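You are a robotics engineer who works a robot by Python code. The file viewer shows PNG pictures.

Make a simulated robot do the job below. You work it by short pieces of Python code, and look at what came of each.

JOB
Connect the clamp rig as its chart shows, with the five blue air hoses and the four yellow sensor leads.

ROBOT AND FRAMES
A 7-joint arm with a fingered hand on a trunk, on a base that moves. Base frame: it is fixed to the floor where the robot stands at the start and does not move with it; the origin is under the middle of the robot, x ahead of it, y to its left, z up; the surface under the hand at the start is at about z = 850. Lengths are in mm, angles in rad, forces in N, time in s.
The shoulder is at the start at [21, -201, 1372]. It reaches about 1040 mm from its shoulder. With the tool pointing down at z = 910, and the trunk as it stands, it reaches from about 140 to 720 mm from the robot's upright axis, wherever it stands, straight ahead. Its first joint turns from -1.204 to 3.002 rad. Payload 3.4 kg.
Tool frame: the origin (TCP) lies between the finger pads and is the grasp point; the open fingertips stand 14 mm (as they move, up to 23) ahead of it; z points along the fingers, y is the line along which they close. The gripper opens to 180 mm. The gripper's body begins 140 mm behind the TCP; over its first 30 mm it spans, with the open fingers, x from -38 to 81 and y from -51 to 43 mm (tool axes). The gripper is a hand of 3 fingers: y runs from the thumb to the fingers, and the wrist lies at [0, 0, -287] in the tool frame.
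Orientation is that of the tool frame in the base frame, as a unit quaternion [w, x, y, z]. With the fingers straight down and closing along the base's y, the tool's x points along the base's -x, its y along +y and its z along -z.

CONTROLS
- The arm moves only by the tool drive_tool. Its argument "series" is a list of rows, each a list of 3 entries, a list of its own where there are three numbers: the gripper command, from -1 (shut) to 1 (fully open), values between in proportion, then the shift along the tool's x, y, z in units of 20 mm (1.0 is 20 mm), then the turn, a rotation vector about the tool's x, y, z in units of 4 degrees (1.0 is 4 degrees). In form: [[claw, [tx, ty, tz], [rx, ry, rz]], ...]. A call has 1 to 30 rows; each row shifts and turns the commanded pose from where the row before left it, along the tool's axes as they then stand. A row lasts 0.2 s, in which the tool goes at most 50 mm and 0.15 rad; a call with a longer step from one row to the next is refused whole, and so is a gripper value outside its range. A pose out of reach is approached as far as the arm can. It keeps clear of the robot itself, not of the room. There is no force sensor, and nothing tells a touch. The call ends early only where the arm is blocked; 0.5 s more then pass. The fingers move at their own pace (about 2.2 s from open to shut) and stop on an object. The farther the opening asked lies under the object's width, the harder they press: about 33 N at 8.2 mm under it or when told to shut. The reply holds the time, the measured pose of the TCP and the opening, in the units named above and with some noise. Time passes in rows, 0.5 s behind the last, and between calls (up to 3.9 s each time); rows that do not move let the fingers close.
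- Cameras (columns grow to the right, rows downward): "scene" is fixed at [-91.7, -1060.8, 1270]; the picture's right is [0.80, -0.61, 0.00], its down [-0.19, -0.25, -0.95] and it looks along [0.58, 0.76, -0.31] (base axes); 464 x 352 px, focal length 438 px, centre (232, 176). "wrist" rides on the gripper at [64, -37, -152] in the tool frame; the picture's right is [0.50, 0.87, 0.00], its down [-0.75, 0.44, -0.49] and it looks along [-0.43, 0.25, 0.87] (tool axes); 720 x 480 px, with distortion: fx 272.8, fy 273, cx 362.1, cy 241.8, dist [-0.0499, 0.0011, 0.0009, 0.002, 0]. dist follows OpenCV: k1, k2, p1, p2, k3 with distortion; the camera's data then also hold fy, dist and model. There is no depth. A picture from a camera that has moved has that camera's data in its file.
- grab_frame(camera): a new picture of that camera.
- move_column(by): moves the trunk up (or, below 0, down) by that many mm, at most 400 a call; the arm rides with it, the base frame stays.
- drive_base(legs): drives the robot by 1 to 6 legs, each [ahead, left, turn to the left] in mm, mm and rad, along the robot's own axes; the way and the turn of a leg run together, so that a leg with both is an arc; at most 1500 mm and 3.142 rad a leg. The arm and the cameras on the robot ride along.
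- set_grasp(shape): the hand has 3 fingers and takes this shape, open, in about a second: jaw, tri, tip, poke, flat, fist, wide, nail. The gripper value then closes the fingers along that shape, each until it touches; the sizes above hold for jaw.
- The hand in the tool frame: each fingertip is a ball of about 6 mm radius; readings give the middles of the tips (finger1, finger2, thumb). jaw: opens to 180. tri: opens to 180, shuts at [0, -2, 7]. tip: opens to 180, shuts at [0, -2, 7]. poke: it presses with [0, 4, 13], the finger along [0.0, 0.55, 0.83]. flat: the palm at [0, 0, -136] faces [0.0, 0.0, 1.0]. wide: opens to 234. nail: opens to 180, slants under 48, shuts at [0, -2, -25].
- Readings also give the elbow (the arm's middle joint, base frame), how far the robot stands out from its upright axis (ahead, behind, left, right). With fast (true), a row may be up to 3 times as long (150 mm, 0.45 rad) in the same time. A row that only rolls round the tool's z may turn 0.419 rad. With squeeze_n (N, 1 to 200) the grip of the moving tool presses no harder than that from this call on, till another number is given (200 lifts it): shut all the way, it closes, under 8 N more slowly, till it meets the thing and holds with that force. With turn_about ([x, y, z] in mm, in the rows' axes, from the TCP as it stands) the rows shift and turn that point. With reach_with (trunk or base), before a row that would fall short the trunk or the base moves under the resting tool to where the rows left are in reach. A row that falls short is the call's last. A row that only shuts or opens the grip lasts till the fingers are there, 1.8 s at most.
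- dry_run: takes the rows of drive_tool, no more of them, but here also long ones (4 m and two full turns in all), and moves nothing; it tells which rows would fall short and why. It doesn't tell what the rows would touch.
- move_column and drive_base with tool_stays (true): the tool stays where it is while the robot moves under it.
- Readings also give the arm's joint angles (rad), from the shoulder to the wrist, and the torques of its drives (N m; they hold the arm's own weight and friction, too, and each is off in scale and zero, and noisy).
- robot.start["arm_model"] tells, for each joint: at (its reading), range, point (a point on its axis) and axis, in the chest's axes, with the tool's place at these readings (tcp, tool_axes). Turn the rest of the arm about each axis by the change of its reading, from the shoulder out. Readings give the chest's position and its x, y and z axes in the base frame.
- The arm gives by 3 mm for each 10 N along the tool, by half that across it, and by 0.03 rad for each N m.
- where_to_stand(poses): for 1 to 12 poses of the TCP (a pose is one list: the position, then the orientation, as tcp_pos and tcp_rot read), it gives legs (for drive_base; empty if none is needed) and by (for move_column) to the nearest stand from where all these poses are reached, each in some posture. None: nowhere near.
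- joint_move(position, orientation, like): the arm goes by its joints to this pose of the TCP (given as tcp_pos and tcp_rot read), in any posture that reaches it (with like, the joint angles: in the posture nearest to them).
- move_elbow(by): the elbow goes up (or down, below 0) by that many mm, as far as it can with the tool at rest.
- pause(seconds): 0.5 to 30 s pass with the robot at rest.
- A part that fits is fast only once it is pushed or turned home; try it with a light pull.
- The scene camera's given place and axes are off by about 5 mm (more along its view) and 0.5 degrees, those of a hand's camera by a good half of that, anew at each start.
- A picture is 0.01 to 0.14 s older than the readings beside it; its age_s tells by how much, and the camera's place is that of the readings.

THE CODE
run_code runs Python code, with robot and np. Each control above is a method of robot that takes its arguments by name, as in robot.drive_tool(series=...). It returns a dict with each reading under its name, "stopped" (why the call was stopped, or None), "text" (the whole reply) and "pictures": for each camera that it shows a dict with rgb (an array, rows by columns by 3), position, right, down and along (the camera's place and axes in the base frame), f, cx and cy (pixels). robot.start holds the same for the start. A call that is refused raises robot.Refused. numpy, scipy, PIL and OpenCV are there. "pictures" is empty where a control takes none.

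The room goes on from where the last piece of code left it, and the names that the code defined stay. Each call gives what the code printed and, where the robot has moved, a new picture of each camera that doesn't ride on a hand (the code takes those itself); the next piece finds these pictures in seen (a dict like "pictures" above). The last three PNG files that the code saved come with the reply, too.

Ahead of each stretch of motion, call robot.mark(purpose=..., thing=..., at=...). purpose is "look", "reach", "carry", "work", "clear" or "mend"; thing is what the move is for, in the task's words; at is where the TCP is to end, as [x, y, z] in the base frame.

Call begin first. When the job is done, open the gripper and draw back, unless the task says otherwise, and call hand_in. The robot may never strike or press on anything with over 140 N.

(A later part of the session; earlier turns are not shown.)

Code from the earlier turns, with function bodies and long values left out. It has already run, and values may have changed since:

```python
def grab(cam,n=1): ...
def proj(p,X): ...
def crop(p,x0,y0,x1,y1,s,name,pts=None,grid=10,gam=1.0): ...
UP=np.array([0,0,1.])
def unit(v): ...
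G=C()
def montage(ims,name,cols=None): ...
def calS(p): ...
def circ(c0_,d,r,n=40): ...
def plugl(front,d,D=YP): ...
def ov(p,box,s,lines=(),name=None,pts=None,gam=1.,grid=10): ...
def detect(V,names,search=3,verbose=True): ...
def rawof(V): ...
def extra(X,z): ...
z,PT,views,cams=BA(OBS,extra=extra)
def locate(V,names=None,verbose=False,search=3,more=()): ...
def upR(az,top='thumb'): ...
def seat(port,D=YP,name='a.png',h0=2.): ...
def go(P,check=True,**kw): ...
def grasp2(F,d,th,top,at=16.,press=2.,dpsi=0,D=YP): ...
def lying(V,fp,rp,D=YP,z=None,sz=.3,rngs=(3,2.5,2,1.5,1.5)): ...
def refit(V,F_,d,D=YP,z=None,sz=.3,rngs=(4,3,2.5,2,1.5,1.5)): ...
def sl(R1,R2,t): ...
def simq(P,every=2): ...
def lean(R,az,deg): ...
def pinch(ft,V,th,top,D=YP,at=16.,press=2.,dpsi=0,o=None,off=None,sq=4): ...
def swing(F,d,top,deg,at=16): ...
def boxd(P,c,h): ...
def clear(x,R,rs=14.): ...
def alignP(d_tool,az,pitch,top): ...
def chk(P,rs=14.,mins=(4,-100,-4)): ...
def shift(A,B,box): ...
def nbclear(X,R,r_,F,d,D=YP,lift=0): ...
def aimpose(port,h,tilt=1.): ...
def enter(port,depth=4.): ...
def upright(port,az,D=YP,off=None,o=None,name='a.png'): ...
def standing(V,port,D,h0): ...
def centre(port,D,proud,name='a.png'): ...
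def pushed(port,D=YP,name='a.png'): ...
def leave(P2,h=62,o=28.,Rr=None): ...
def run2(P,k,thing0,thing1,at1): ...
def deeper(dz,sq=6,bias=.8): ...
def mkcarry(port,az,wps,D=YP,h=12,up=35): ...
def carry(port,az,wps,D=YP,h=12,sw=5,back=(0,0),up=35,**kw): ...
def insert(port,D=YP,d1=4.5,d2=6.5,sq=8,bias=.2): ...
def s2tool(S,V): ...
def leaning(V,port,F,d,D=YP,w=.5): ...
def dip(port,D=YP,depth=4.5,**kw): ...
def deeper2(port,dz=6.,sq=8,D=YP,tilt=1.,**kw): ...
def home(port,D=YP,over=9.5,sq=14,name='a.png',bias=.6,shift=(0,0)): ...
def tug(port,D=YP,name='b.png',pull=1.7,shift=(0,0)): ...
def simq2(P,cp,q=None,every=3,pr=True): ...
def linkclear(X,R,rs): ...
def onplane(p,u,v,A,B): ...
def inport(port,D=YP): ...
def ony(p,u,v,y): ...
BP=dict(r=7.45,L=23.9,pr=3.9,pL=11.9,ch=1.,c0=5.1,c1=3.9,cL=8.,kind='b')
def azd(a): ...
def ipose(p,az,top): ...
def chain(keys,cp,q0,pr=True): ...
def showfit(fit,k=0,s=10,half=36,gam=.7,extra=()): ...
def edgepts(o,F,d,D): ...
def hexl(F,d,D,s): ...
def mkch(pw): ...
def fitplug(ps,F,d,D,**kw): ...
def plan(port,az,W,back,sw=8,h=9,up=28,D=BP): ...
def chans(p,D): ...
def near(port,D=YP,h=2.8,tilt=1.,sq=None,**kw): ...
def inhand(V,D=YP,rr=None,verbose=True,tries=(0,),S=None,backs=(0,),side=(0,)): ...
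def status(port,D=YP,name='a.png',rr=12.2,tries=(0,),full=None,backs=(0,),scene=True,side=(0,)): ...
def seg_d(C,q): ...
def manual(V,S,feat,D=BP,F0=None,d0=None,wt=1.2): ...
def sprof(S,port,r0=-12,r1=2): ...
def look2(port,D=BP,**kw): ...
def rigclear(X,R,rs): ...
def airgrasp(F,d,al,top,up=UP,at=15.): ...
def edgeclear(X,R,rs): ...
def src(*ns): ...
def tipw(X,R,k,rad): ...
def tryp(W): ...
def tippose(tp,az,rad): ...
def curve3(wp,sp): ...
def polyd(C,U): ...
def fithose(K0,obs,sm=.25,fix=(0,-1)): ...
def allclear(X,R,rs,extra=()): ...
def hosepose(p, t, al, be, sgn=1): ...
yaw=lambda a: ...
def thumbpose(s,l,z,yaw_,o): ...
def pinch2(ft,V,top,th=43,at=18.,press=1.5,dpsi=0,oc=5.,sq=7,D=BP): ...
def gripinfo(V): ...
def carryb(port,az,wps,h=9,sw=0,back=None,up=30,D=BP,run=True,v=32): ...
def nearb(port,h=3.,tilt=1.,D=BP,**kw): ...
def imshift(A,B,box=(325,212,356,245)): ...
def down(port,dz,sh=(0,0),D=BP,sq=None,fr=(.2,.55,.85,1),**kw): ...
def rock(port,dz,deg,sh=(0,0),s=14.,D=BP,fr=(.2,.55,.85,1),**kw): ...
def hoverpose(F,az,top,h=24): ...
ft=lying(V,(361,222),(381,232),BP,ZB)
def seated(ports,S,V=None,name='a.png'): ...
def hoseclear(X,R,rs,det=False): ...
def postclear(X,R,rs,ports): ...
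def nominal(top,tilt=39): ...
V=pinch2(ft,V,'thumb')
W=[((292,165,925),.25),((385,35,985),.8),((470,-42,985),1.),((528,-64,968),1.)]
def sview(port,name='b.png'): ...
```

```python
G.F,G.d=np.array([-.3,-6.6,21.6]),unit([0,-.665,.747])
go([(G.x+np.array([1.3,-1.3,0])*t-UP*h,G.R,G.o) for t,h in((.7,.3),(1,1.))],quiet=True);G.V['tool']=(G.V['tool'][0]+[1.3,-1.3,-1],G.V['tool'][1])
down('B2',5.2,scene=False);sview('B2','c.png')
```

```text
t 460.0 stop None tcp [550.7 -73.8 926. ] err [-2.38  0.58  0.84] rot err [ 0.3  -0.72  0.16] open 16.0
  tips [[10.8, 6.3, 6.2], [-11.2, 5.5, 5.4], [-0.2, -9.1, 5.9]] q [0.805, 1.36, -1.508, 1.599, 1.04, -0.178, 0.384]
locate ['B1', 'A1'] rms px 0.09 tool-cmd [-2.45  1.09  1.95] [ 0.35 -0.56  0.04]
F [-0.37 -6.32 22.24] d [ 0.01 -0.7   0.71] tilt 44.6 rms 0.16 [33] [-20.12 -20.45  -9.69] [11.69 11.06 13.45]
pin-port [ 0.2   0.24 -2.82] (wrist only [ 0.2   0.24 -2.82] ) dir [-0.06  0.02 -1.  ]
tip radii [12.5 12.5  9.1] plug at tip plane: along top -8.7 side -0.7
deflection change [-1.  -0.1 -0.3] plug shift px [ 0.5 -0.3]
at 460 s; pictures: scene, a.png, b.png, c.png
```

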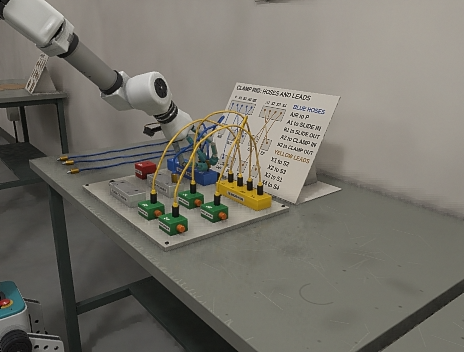

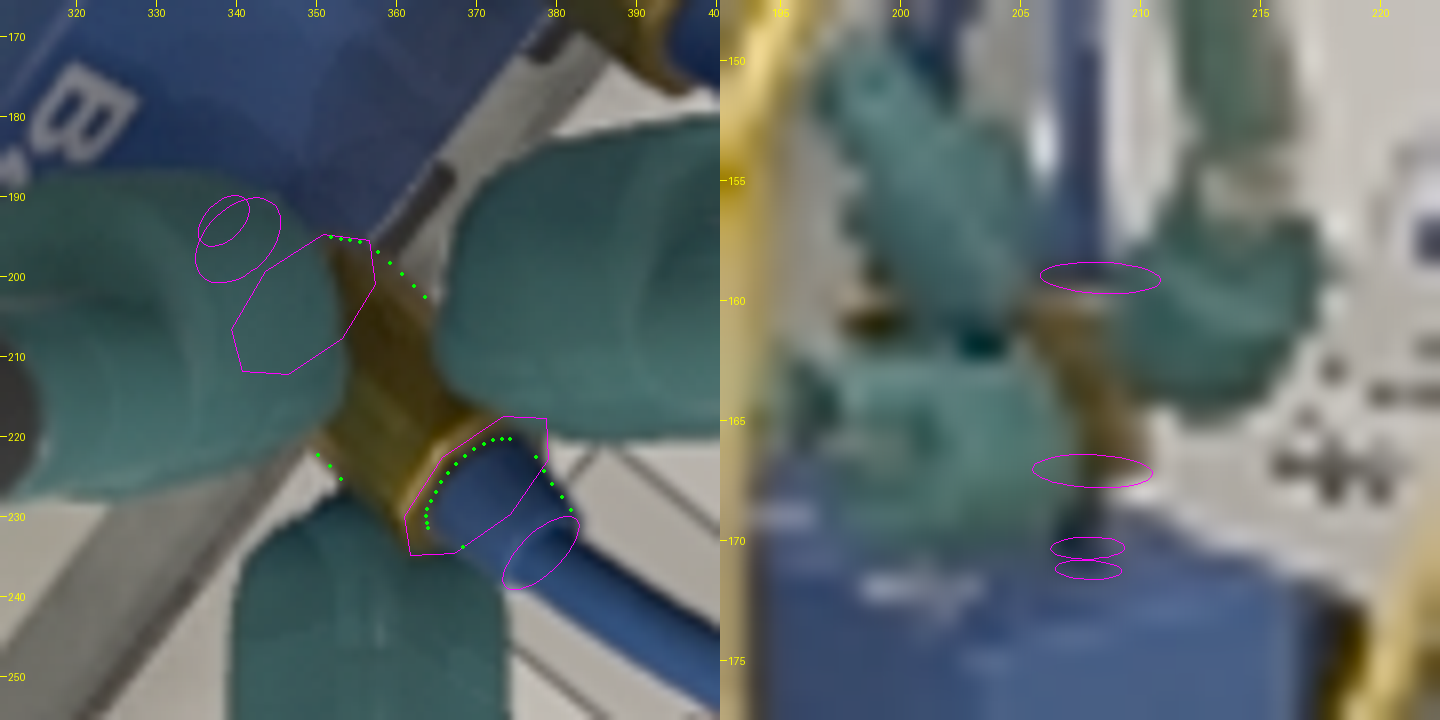

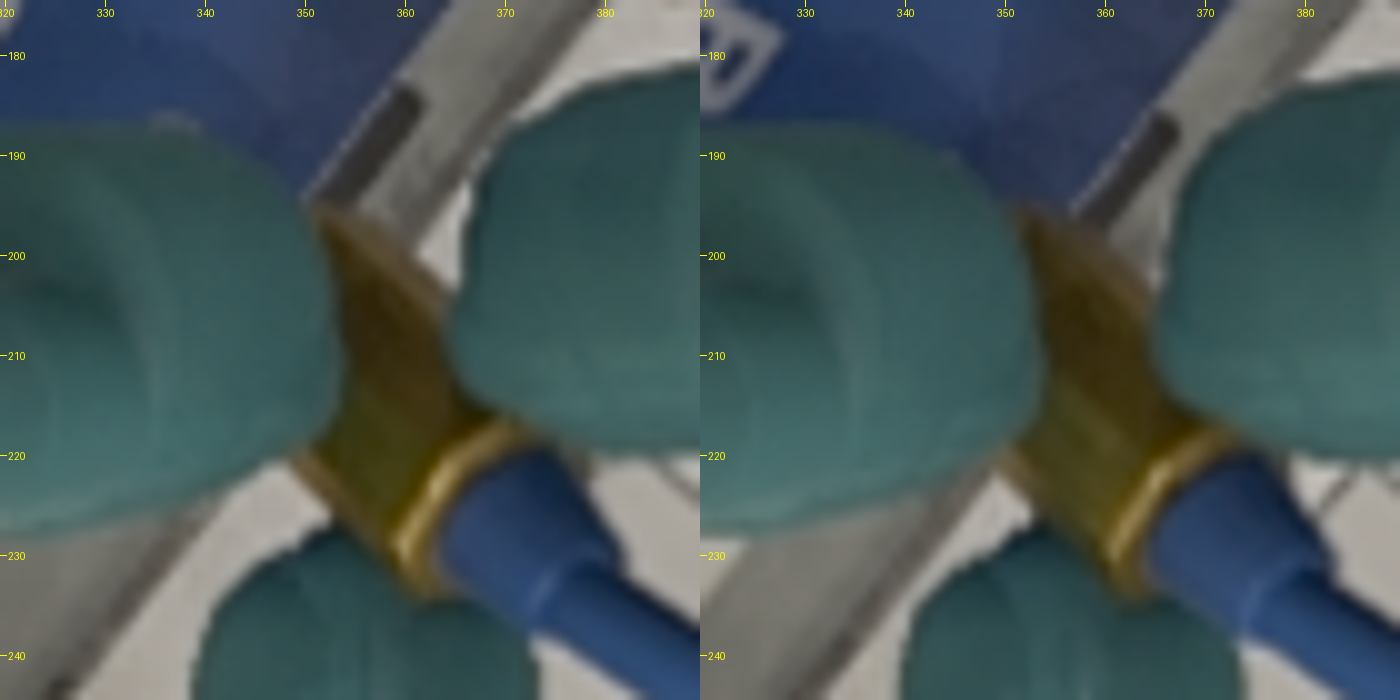

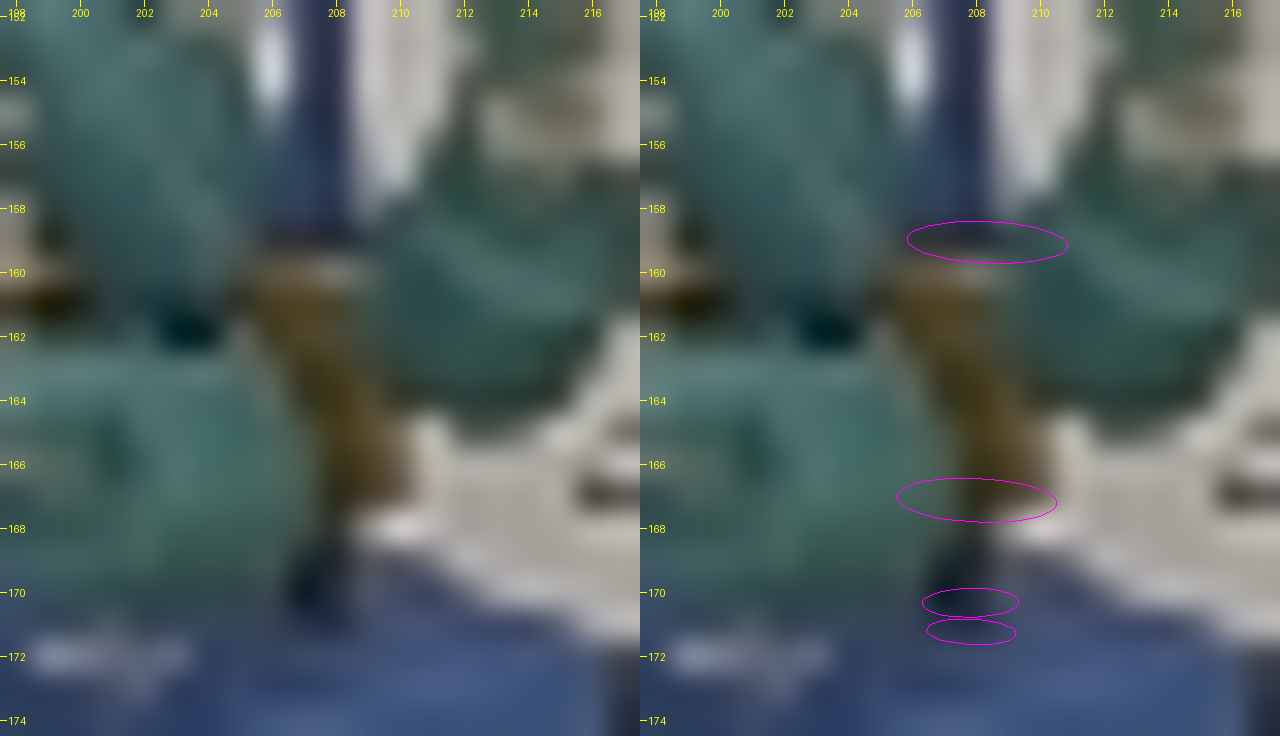

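```python
rock('B2',4.5,2,(0,0),s=19.,scene=False);inport('B2',BP)
```

```text
t 461.3 stop None tcp [551.7 -73.2 923.4] err [-1.45  1.16  2.36] rot err [-0.09 -0.85  0.11] open 16.1
  tips [[11.1, 7.5, 6.3], [-11.2, 7.4, 6.0], [-0.2, -9.1, 5.9]] q [0.85, 1.351, -1.534, 1.599, 1.101, -0.229, 0.328]
locate ['B1', 'A1'] rms px 0.06 tool-cmd [-2.1  1.6  3.8] [-0.04 -0.76  0.15]
F [-0.43 -4.99 21.34] d [-0.   -0.69  0.72] tilt 44.0 rms 0.26 [37] [-19.51 -19.63  -8.25] [11.6  10.94 13.69]
pin-port [ 0.23  0.15 -3.84] (wrist only [ 0.23  0.15 -3.84] ) dir [-0.08 -0.01 -1.  ]
tip radii [13.4 13.4  9.1] plug at tip plane: along top -8.9 side -0.4
deflection change [0.3 0.5 1.9] plug shift px [0.5 0.3]
in port: pin [-0.18  0.09 -3.84] dir [-0.09 -0.02 -1.  ] [37] 0.25 (array([-19.52, -19.65,  -8.13]), array([11.57, 10.95, 13.51]))
at 461 s; pictures: scene, a.png, b.png
```

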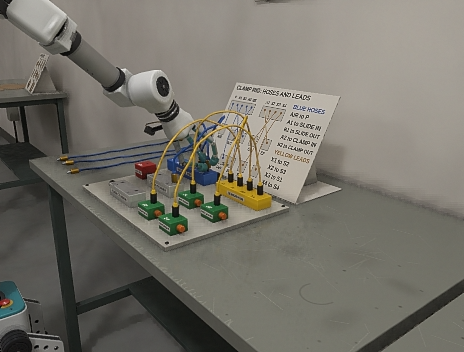

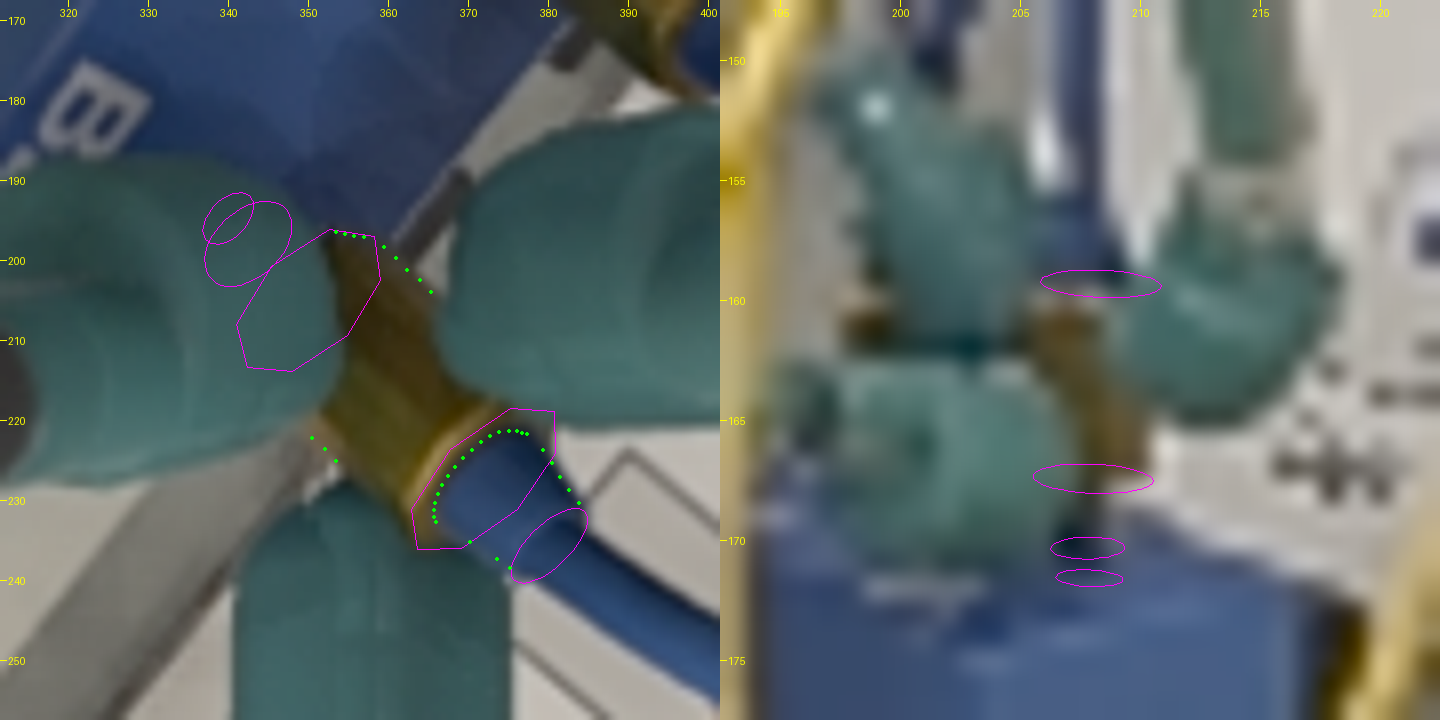

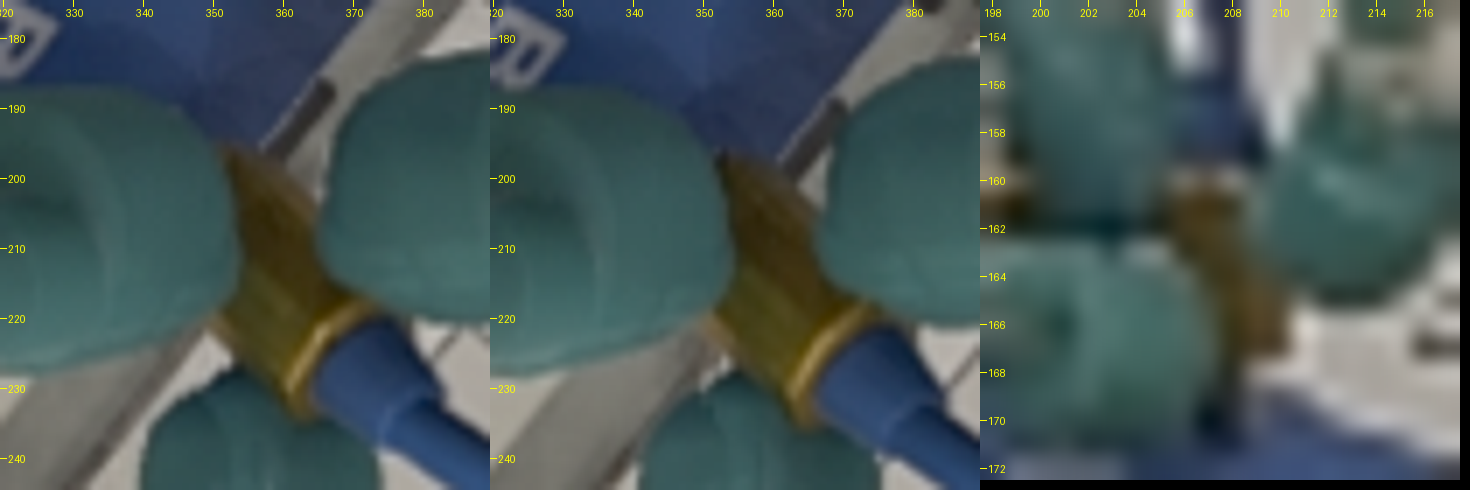

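```python
rock('B2',2.,6,(-2.,-.4),s=19.,scene=False);inport('B2',BP)
```

```text
t 462.8 stop None tcp [548.9 -73.4 922.2] err [-2.38  1.33  2.  ] rot err [ 0.3  -1.03 -0.08] open 15.2
  tips [[11.6, 5.0, 6.6], [-11.2, 6.2, 5.5], [-0.6, -7.9, 4.6]] q [0.93, 1.332, -1.553, 1.599, 1.227, -0.389, 0.232]
locate ['B1', 'A1'] rms px 0.09 tool-cmd [-3.25  2.76  2.45] [ 0.22 -0.97 -0.09]
F [-1.08 -1.38 20.81] d [-0.07 -0.55  0.83] tilt 33.6 rms 0.35 [36] [-16.2  -16.23  -9.95] [11.88 11.44 14.37]
pin-port [-0.8  -0.07 -4.48] (wrist only [-0.8  -0.07 -4.48] ) dir [ 0.02 -0.06 -1.  ]
tip radii [12.6 12.8  7.9] plug at tip plane: along top -7.7 side 0.0
deflection change [-1.2  1.2 -1.3] plug shift px [0.9 0.6]
in port: pin [ 0.16 -0.29 -4.94] dir [ 0.03 -0.06 -1.  ] [35] 0.33 (array([-16.77, -16.7 , -10.57]), array([12.29, 11.31, 15.07]))
at 463 s; pictures: scene, a.png, b.png
```

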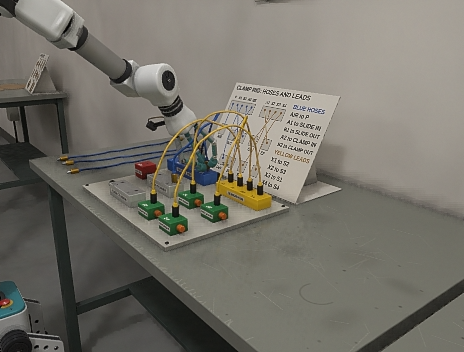

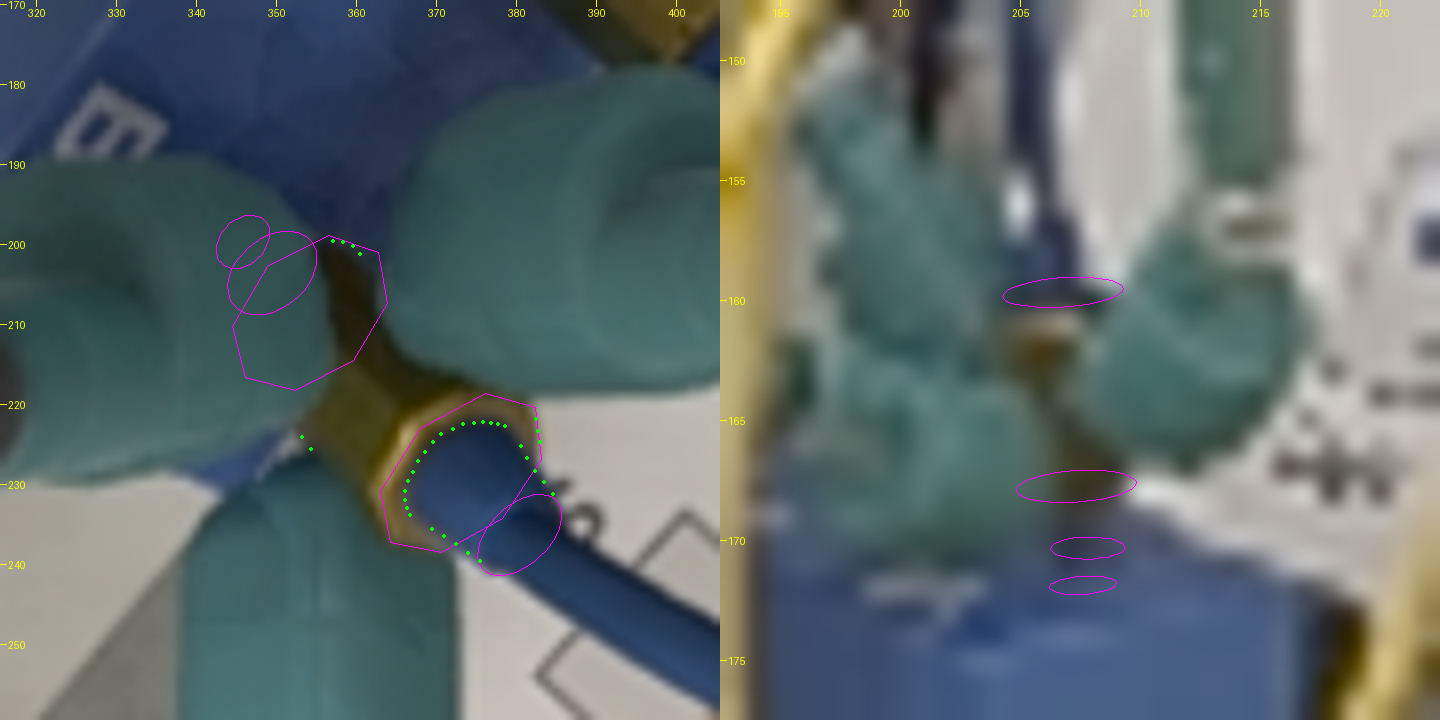

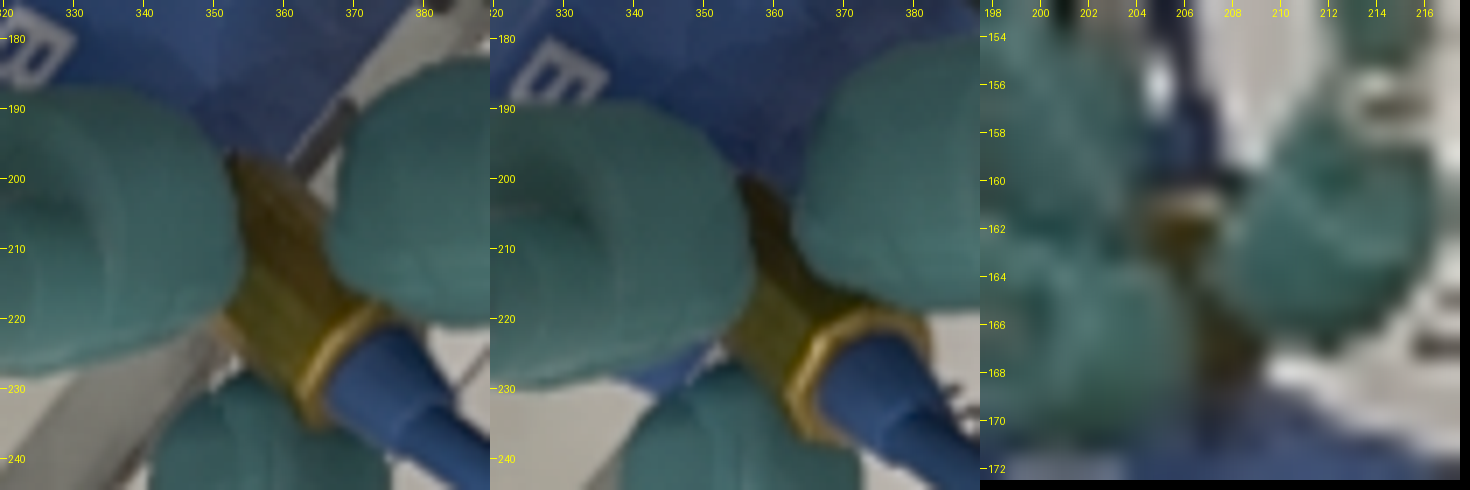

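```python
V,ft,pin=status('B2',BP,backs=(0,2),full='c.png');gripinfo(V);sview('B2');print(V['tool'][0]-G.x, V['tool'][0])
```

```text
locate ['B1', 'A1'] rms px 0.09 tool-cmd [-3.24  2.77  2.44] [ 0.22 -0.97 -0.09]
F [-1.41 -0.52 20.46] d [-0.09 -0.51  0.86] tilt 31.0 rms 0.36 [34, 34] [-15.89 -15.32  -9.93] [11.8  11.42 14.43]
pin-port [ 0.43 -0.44 -3.68] (wrist only [-0.97 -0.5  -4.18] ) dir [ 0.07 -0.07 -0.99]
tip radii [12.6 12.8  7.9] plug at tip plane: along top -7.4 side 0.1
[-3.24  2.77  2.44] [548.04 -71.97 922.65]
at 463 s; pictures: a.png, c.png, b.png
```

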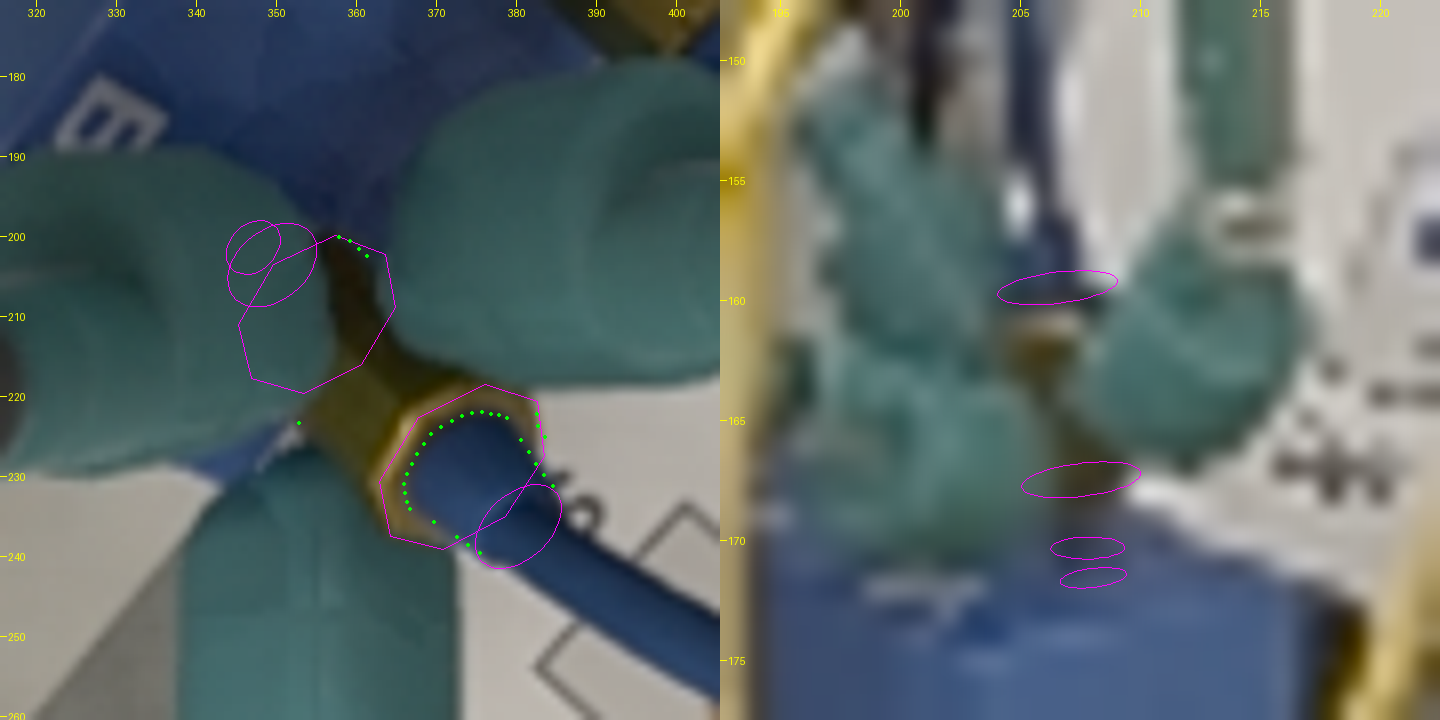

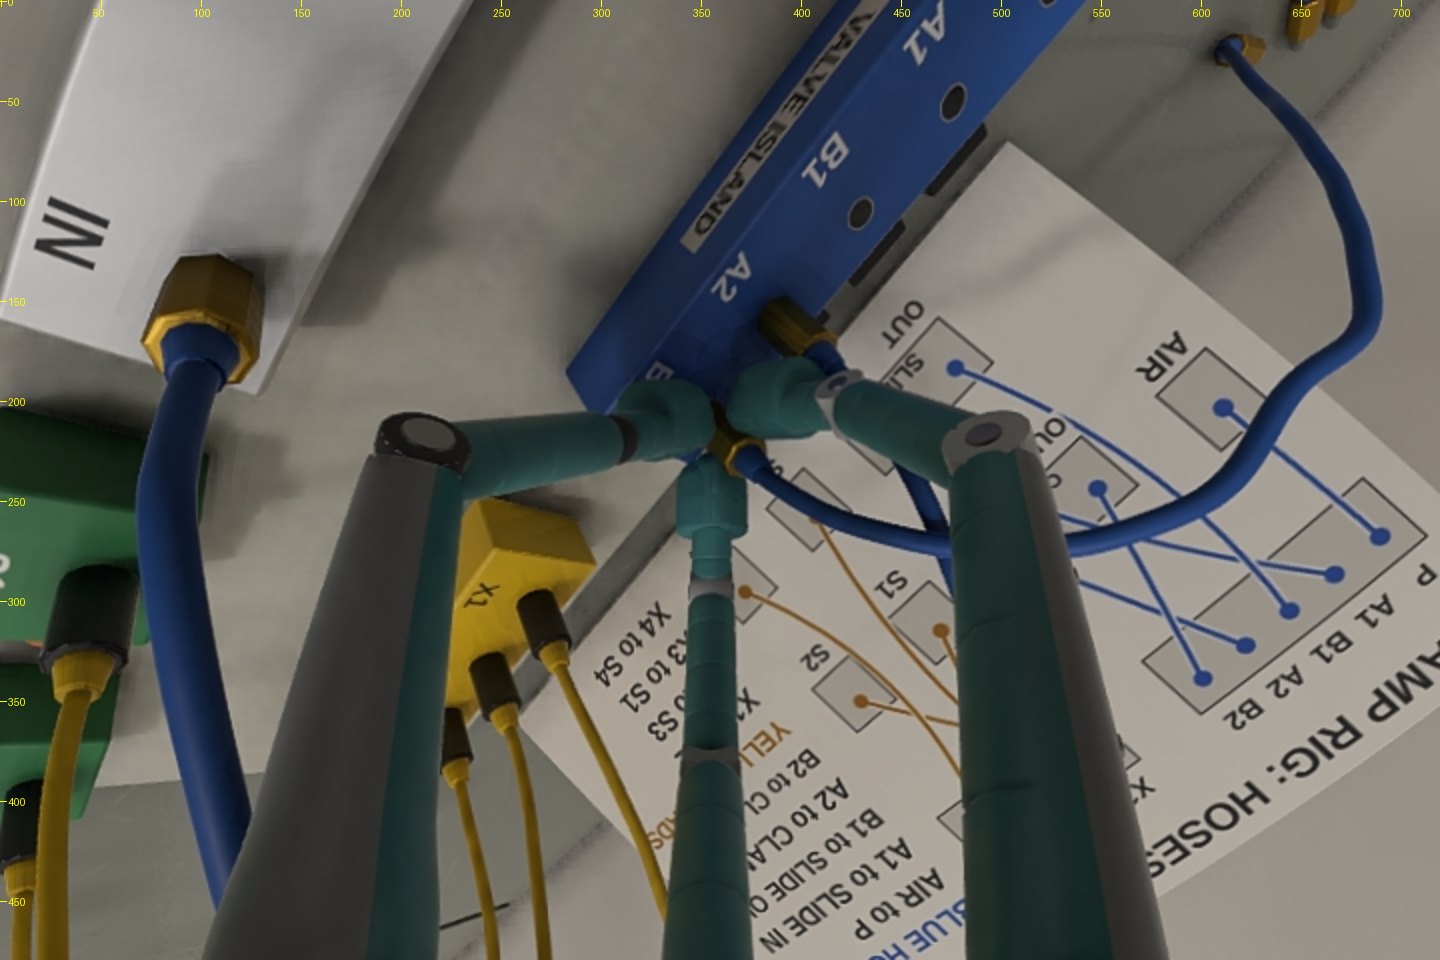

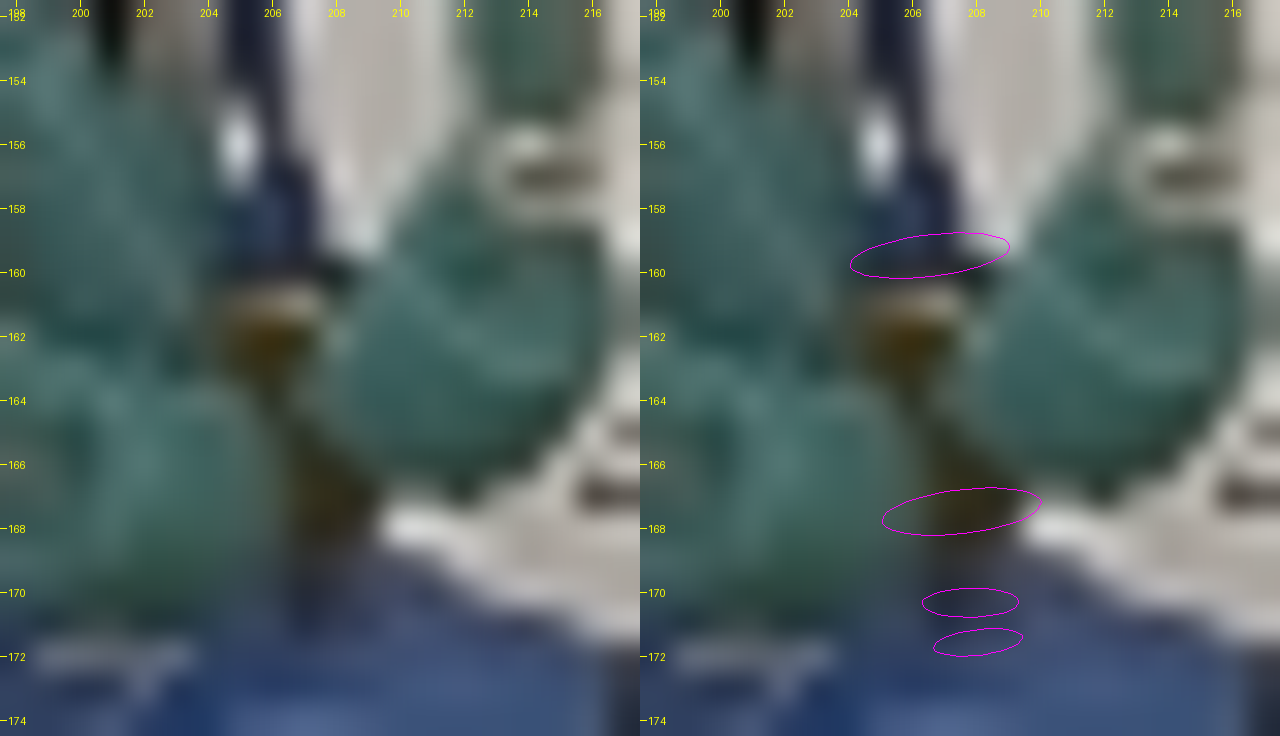

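```python
robot.mark(purpose='work',thing='second blue air hose into B2',at=(G.x+[1.6,-2,-2]).tolist())
down('B2',2.0,sh=(1.6,-2.0),scene=False);sview('B2','c.png')
```

```text
t 464.1 stop None tcp [551.2 -73.3 920.9] err [-1.68  3.43  2.7 ] rot err [ 0.15 -0.99  0.14] open 16.7
  tips [[12.4, 4.3, 5.9], [-10.5, 3.4, 5.6], [0.1, -7.1, 3.9]] q [0.934, 1.325, -1.553, 1.585, 1.246, -0.391, 0.213]
locate ['B1', 'A1'] rms px 0.12 tool-cmd [-3.03  3.39  3.47] [ 0.35 -0.89 -0.13]
F [ 0.63 -1.38 20.3 ] d [ 0.   -0.54  0.84] tilt 32.7 rms 0.29 [32] [-15.14 -15.01 -10.72] [12.21 11.74 13.68]
pin-port [ 0.27  1.11 -5.05] (wrist only [ 0.27  1.11 -5.05] ) dir [ 0.02  0.02 -1.  ]
tip radii [13.1 11.   7.1] plug at tip plane: along top -7.2 side 0.6
deflection change [0.2 0.6 1. ] plug shift px [ 0.1 -0.5]
at 464 s; pictures: scene, a.png, b.png, c.png
```

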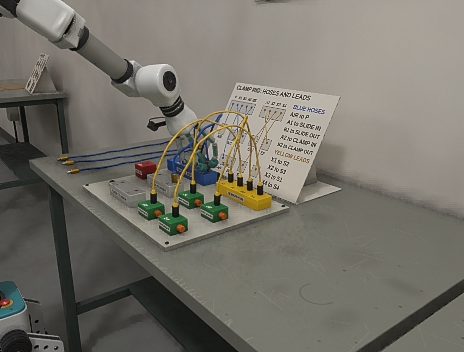

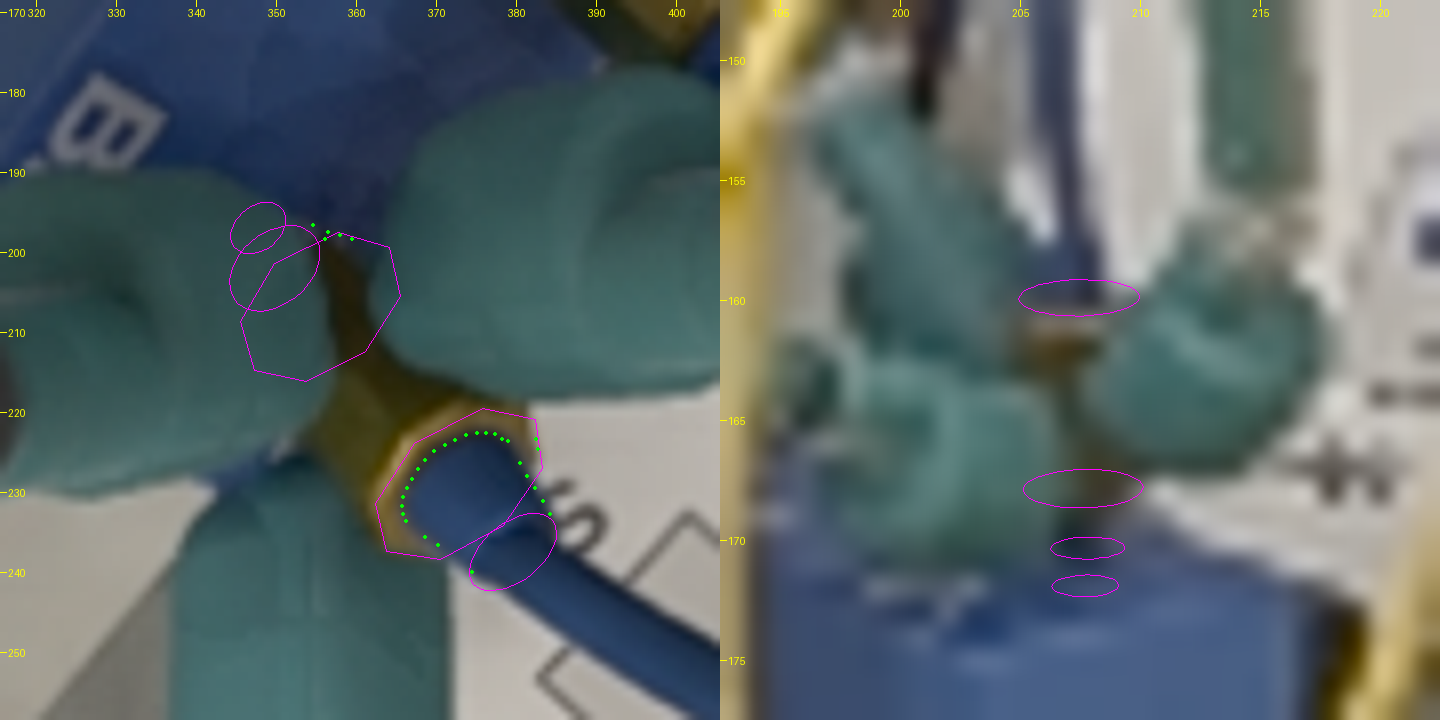

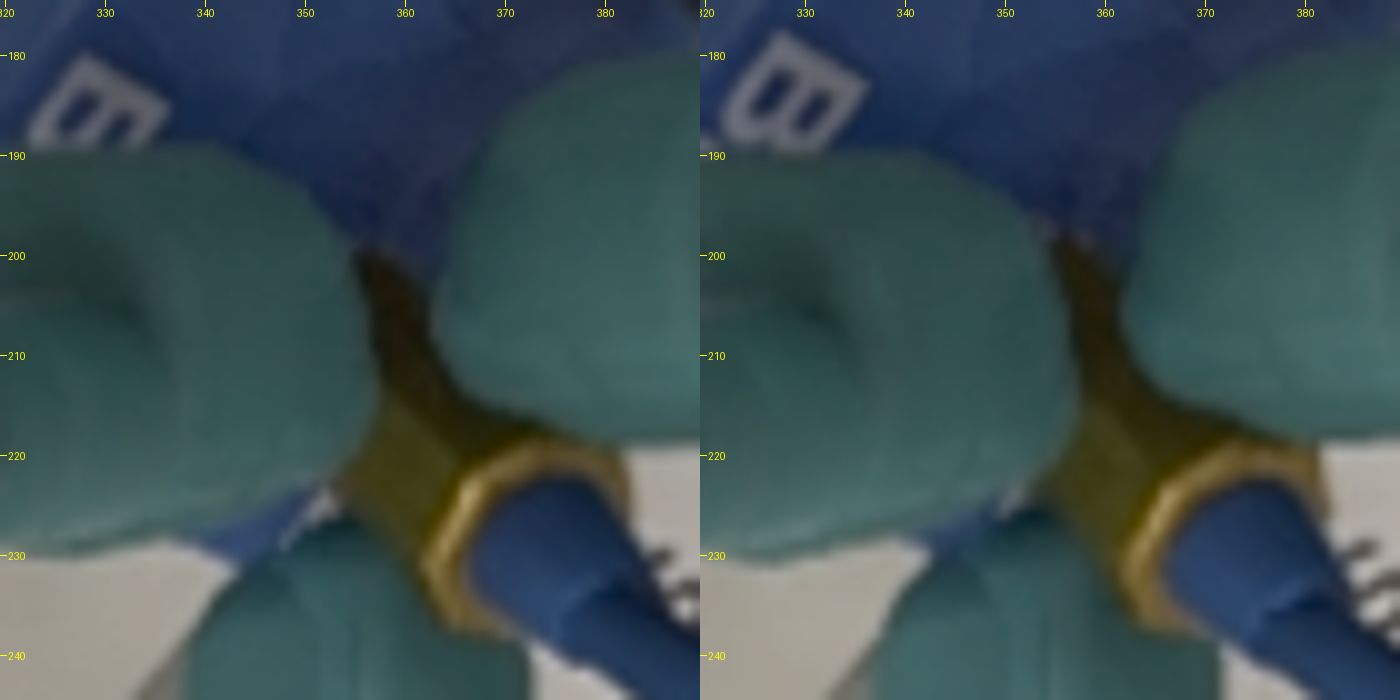

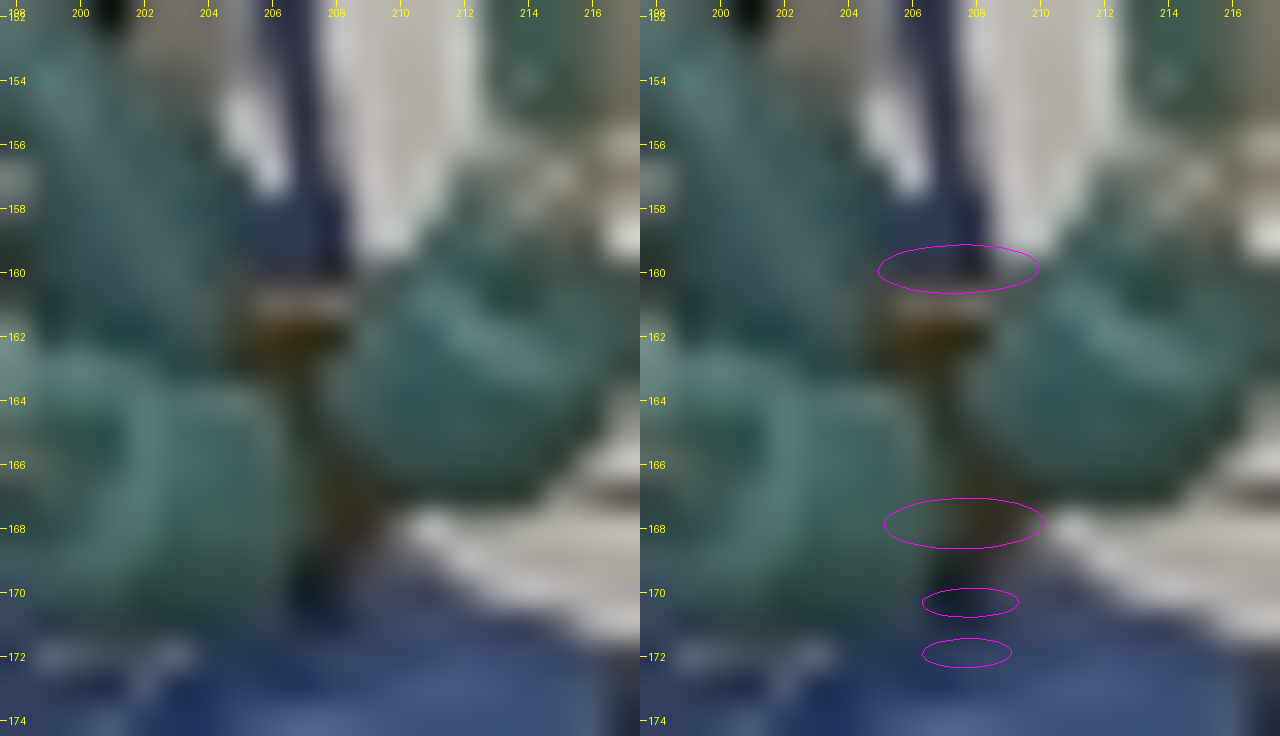

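```python
down('B2',1.3,sh=(.6,-.4),scene=False);sview('B2','c.png')
```

```text
t 465.3 stop None tcp [550.6 -75.6 919.6] err [-2.88  1.53  2.7 ] rot err [ 0.15 -0.99  0.14] open 16.6
  tips [[12.4, 4.3, 5.9], [-10.7, 4.9, 6.0], [0.1, -7.1, 3.9]] q [0.934, 1.321, -1.553, 1.576, 1.26, -0.387, 0.199]
locate ['B1', 'A1'] rms px 0.07 tool-cmd [-2.77  2.11  3.2 ] [ 0.21 -0.99 -0.12]
F [ 0.96 -1.28 19.01] d [ 0.03 -0.55  0.83] tilt 33.6 rms 0.23 [35] [-13.72 -14.55  -9.39] [12.08 11.48 13.23]
pin-port [ 0.26 -0.25 -5.47] (wrist only [ 0.26 -0.25 -5.47] ) dir [-0.    0.03 -1.  ]
tip radii [13.1 11.8  7.1] plug at tip plane: along top -6.7 side 0.6
deflection change [ 0.3 -1.3 -0.3] plug shift px [ 0.6 -0.2]
at 465 s; pictures: scene, a.png, b.png, c.png
```

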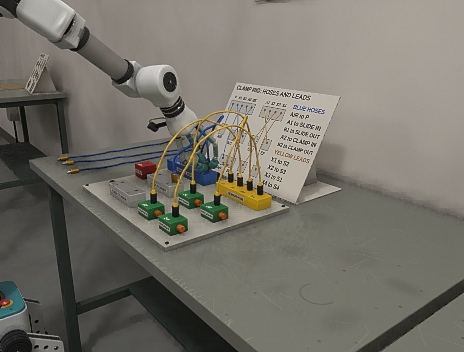

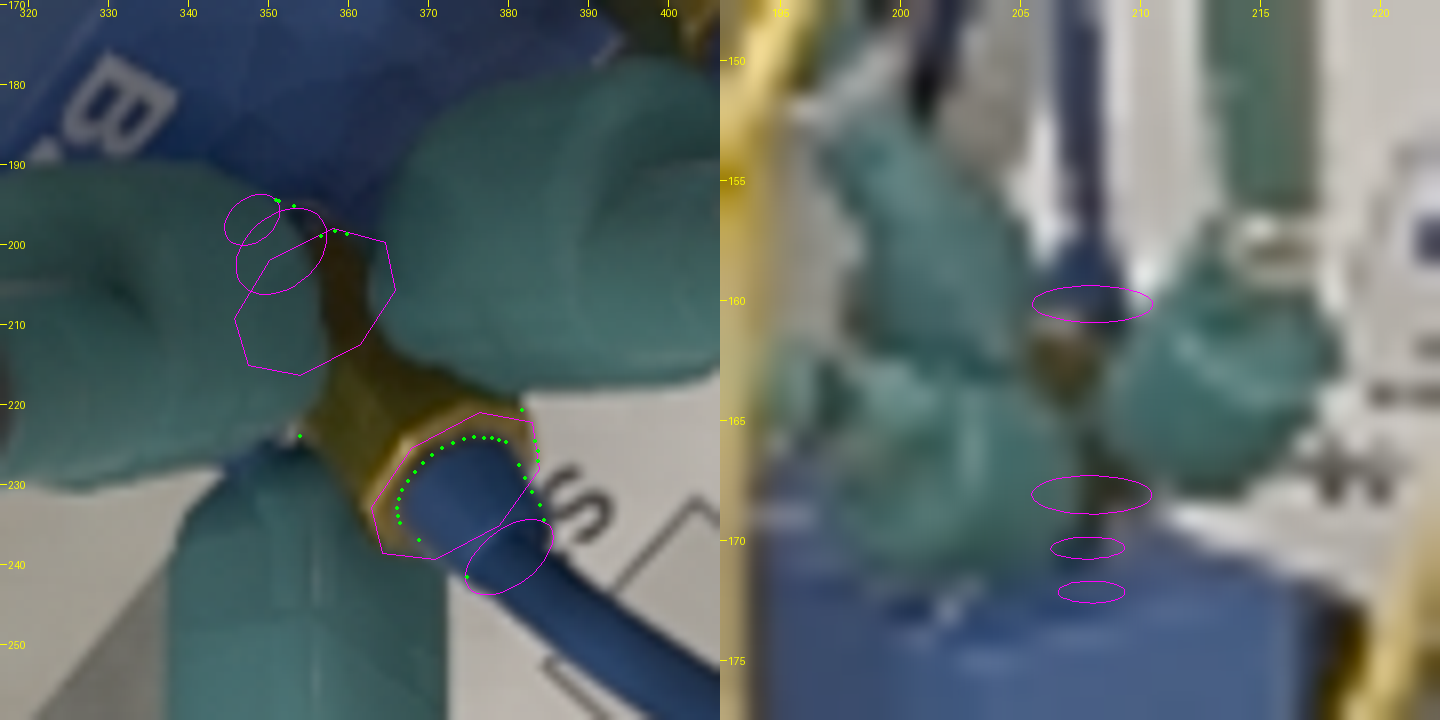

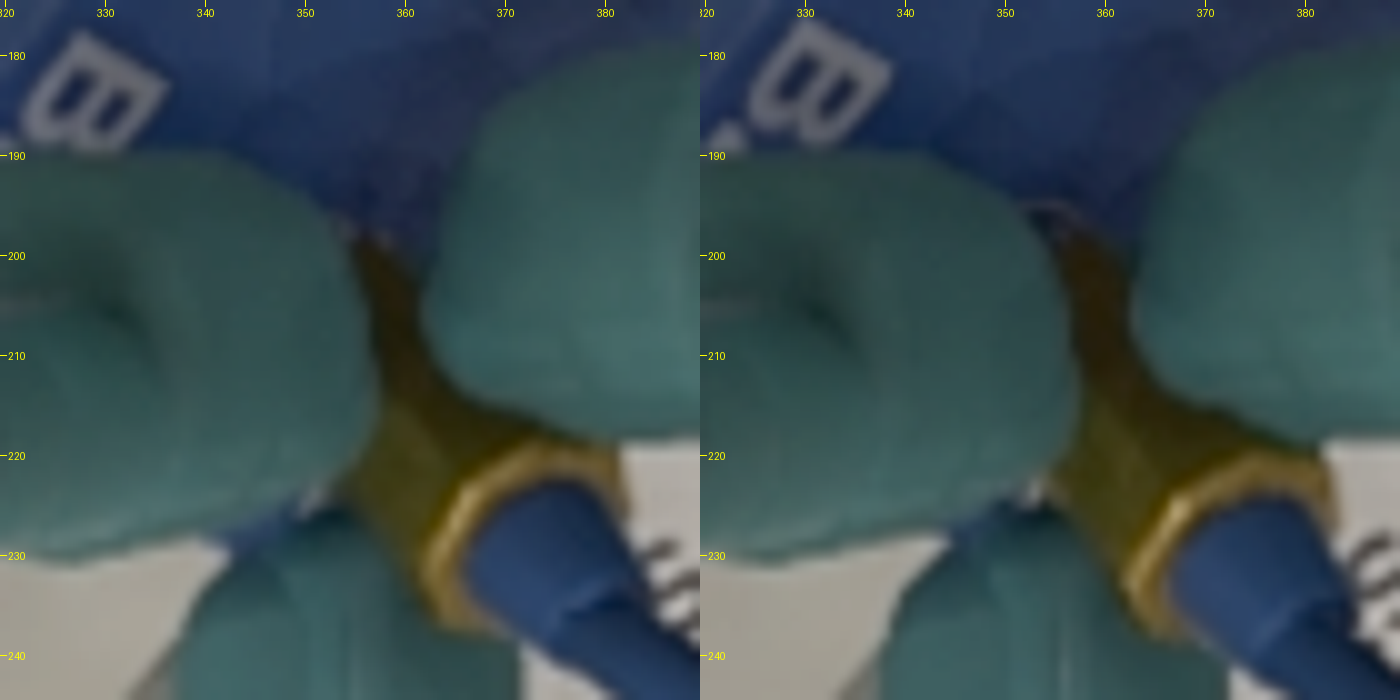

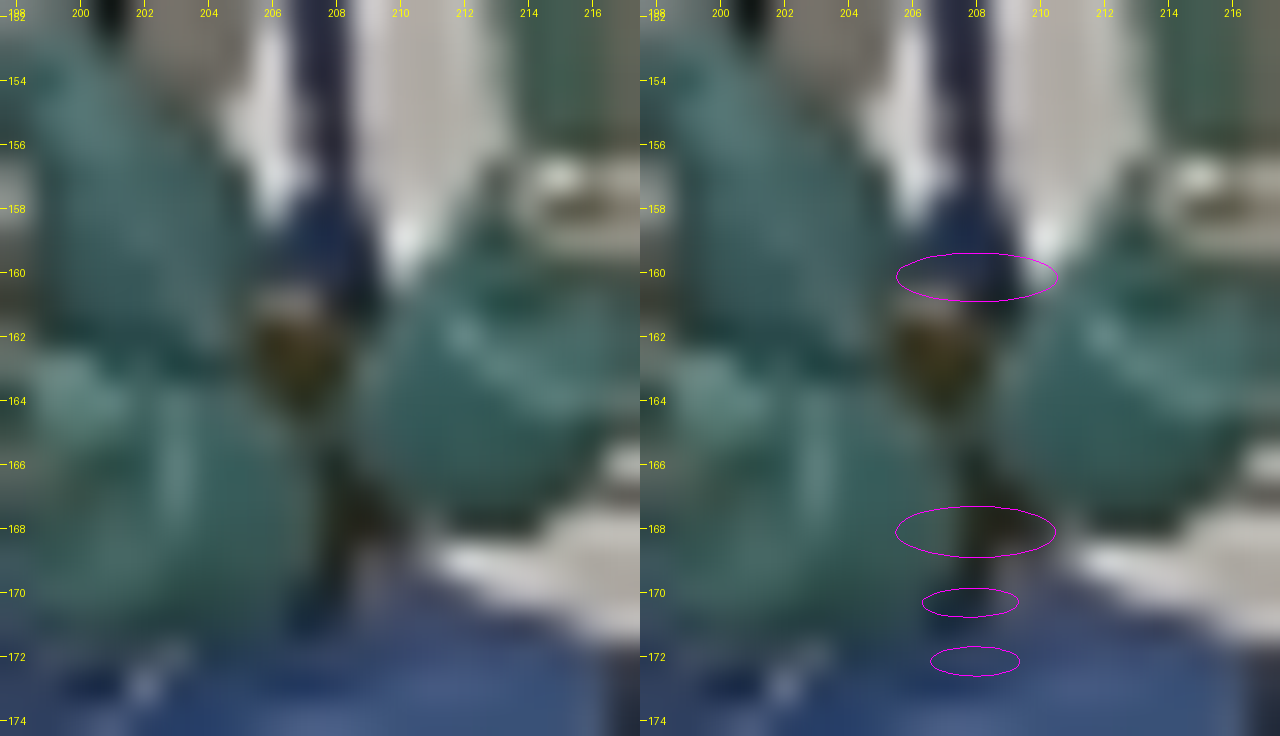

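```python
inport('B2',BP)
robot.mark(purpose='work',thing='second blue air hose into B2',at=(PT['B2']+UP*30).tolist())
V=upright('B2',183,BP,off=np.array([-2,1.3,1.8]),o=31)
if V is not None: crop(V,0,0,720,480,2,'c.png',grid=50)
```

```text
in port: pin [ 0.02  0.03 -5.1 ] dir [ 0.    0.04 -1.  ] [36] 0.24 (array([-13.32, -14.24,  -9.11]), array([11.78, 11.66, 12.94]))
rows 7 min clearance chart/rig/table [85.92 -1.19 45.31] [5 0 0]
every row is in reach
t 467.6 stop None tcp [554.5 -71.2 925.4] err [-7.   1.3 -0.8] rot err [ 0.25 -0.24  0.32] open 28.5
  tips [[17.8, 7.3, 7.0], [-19.0, 10.8, 8.3], [0.5, -21.3, 6.2]] q [1.213, 0.979, -1.59, 1.183, 1.499, -1.197, 0.166]
locate ['SI', 'CO'] rms px 0.03 tool-cmd [-6.63  2.05  1.44] [ 0.12 -0.25  0.34]
front-port [0.32 0.17 6.08] [-0.02 -0.   -1.  ] [0.18 0.25 0.85 0.01 0.01] 0.45 [73] tcp-port [-4.63  0.75 30.74]
at 469 s; pictures: scene, a.png, c.png
```

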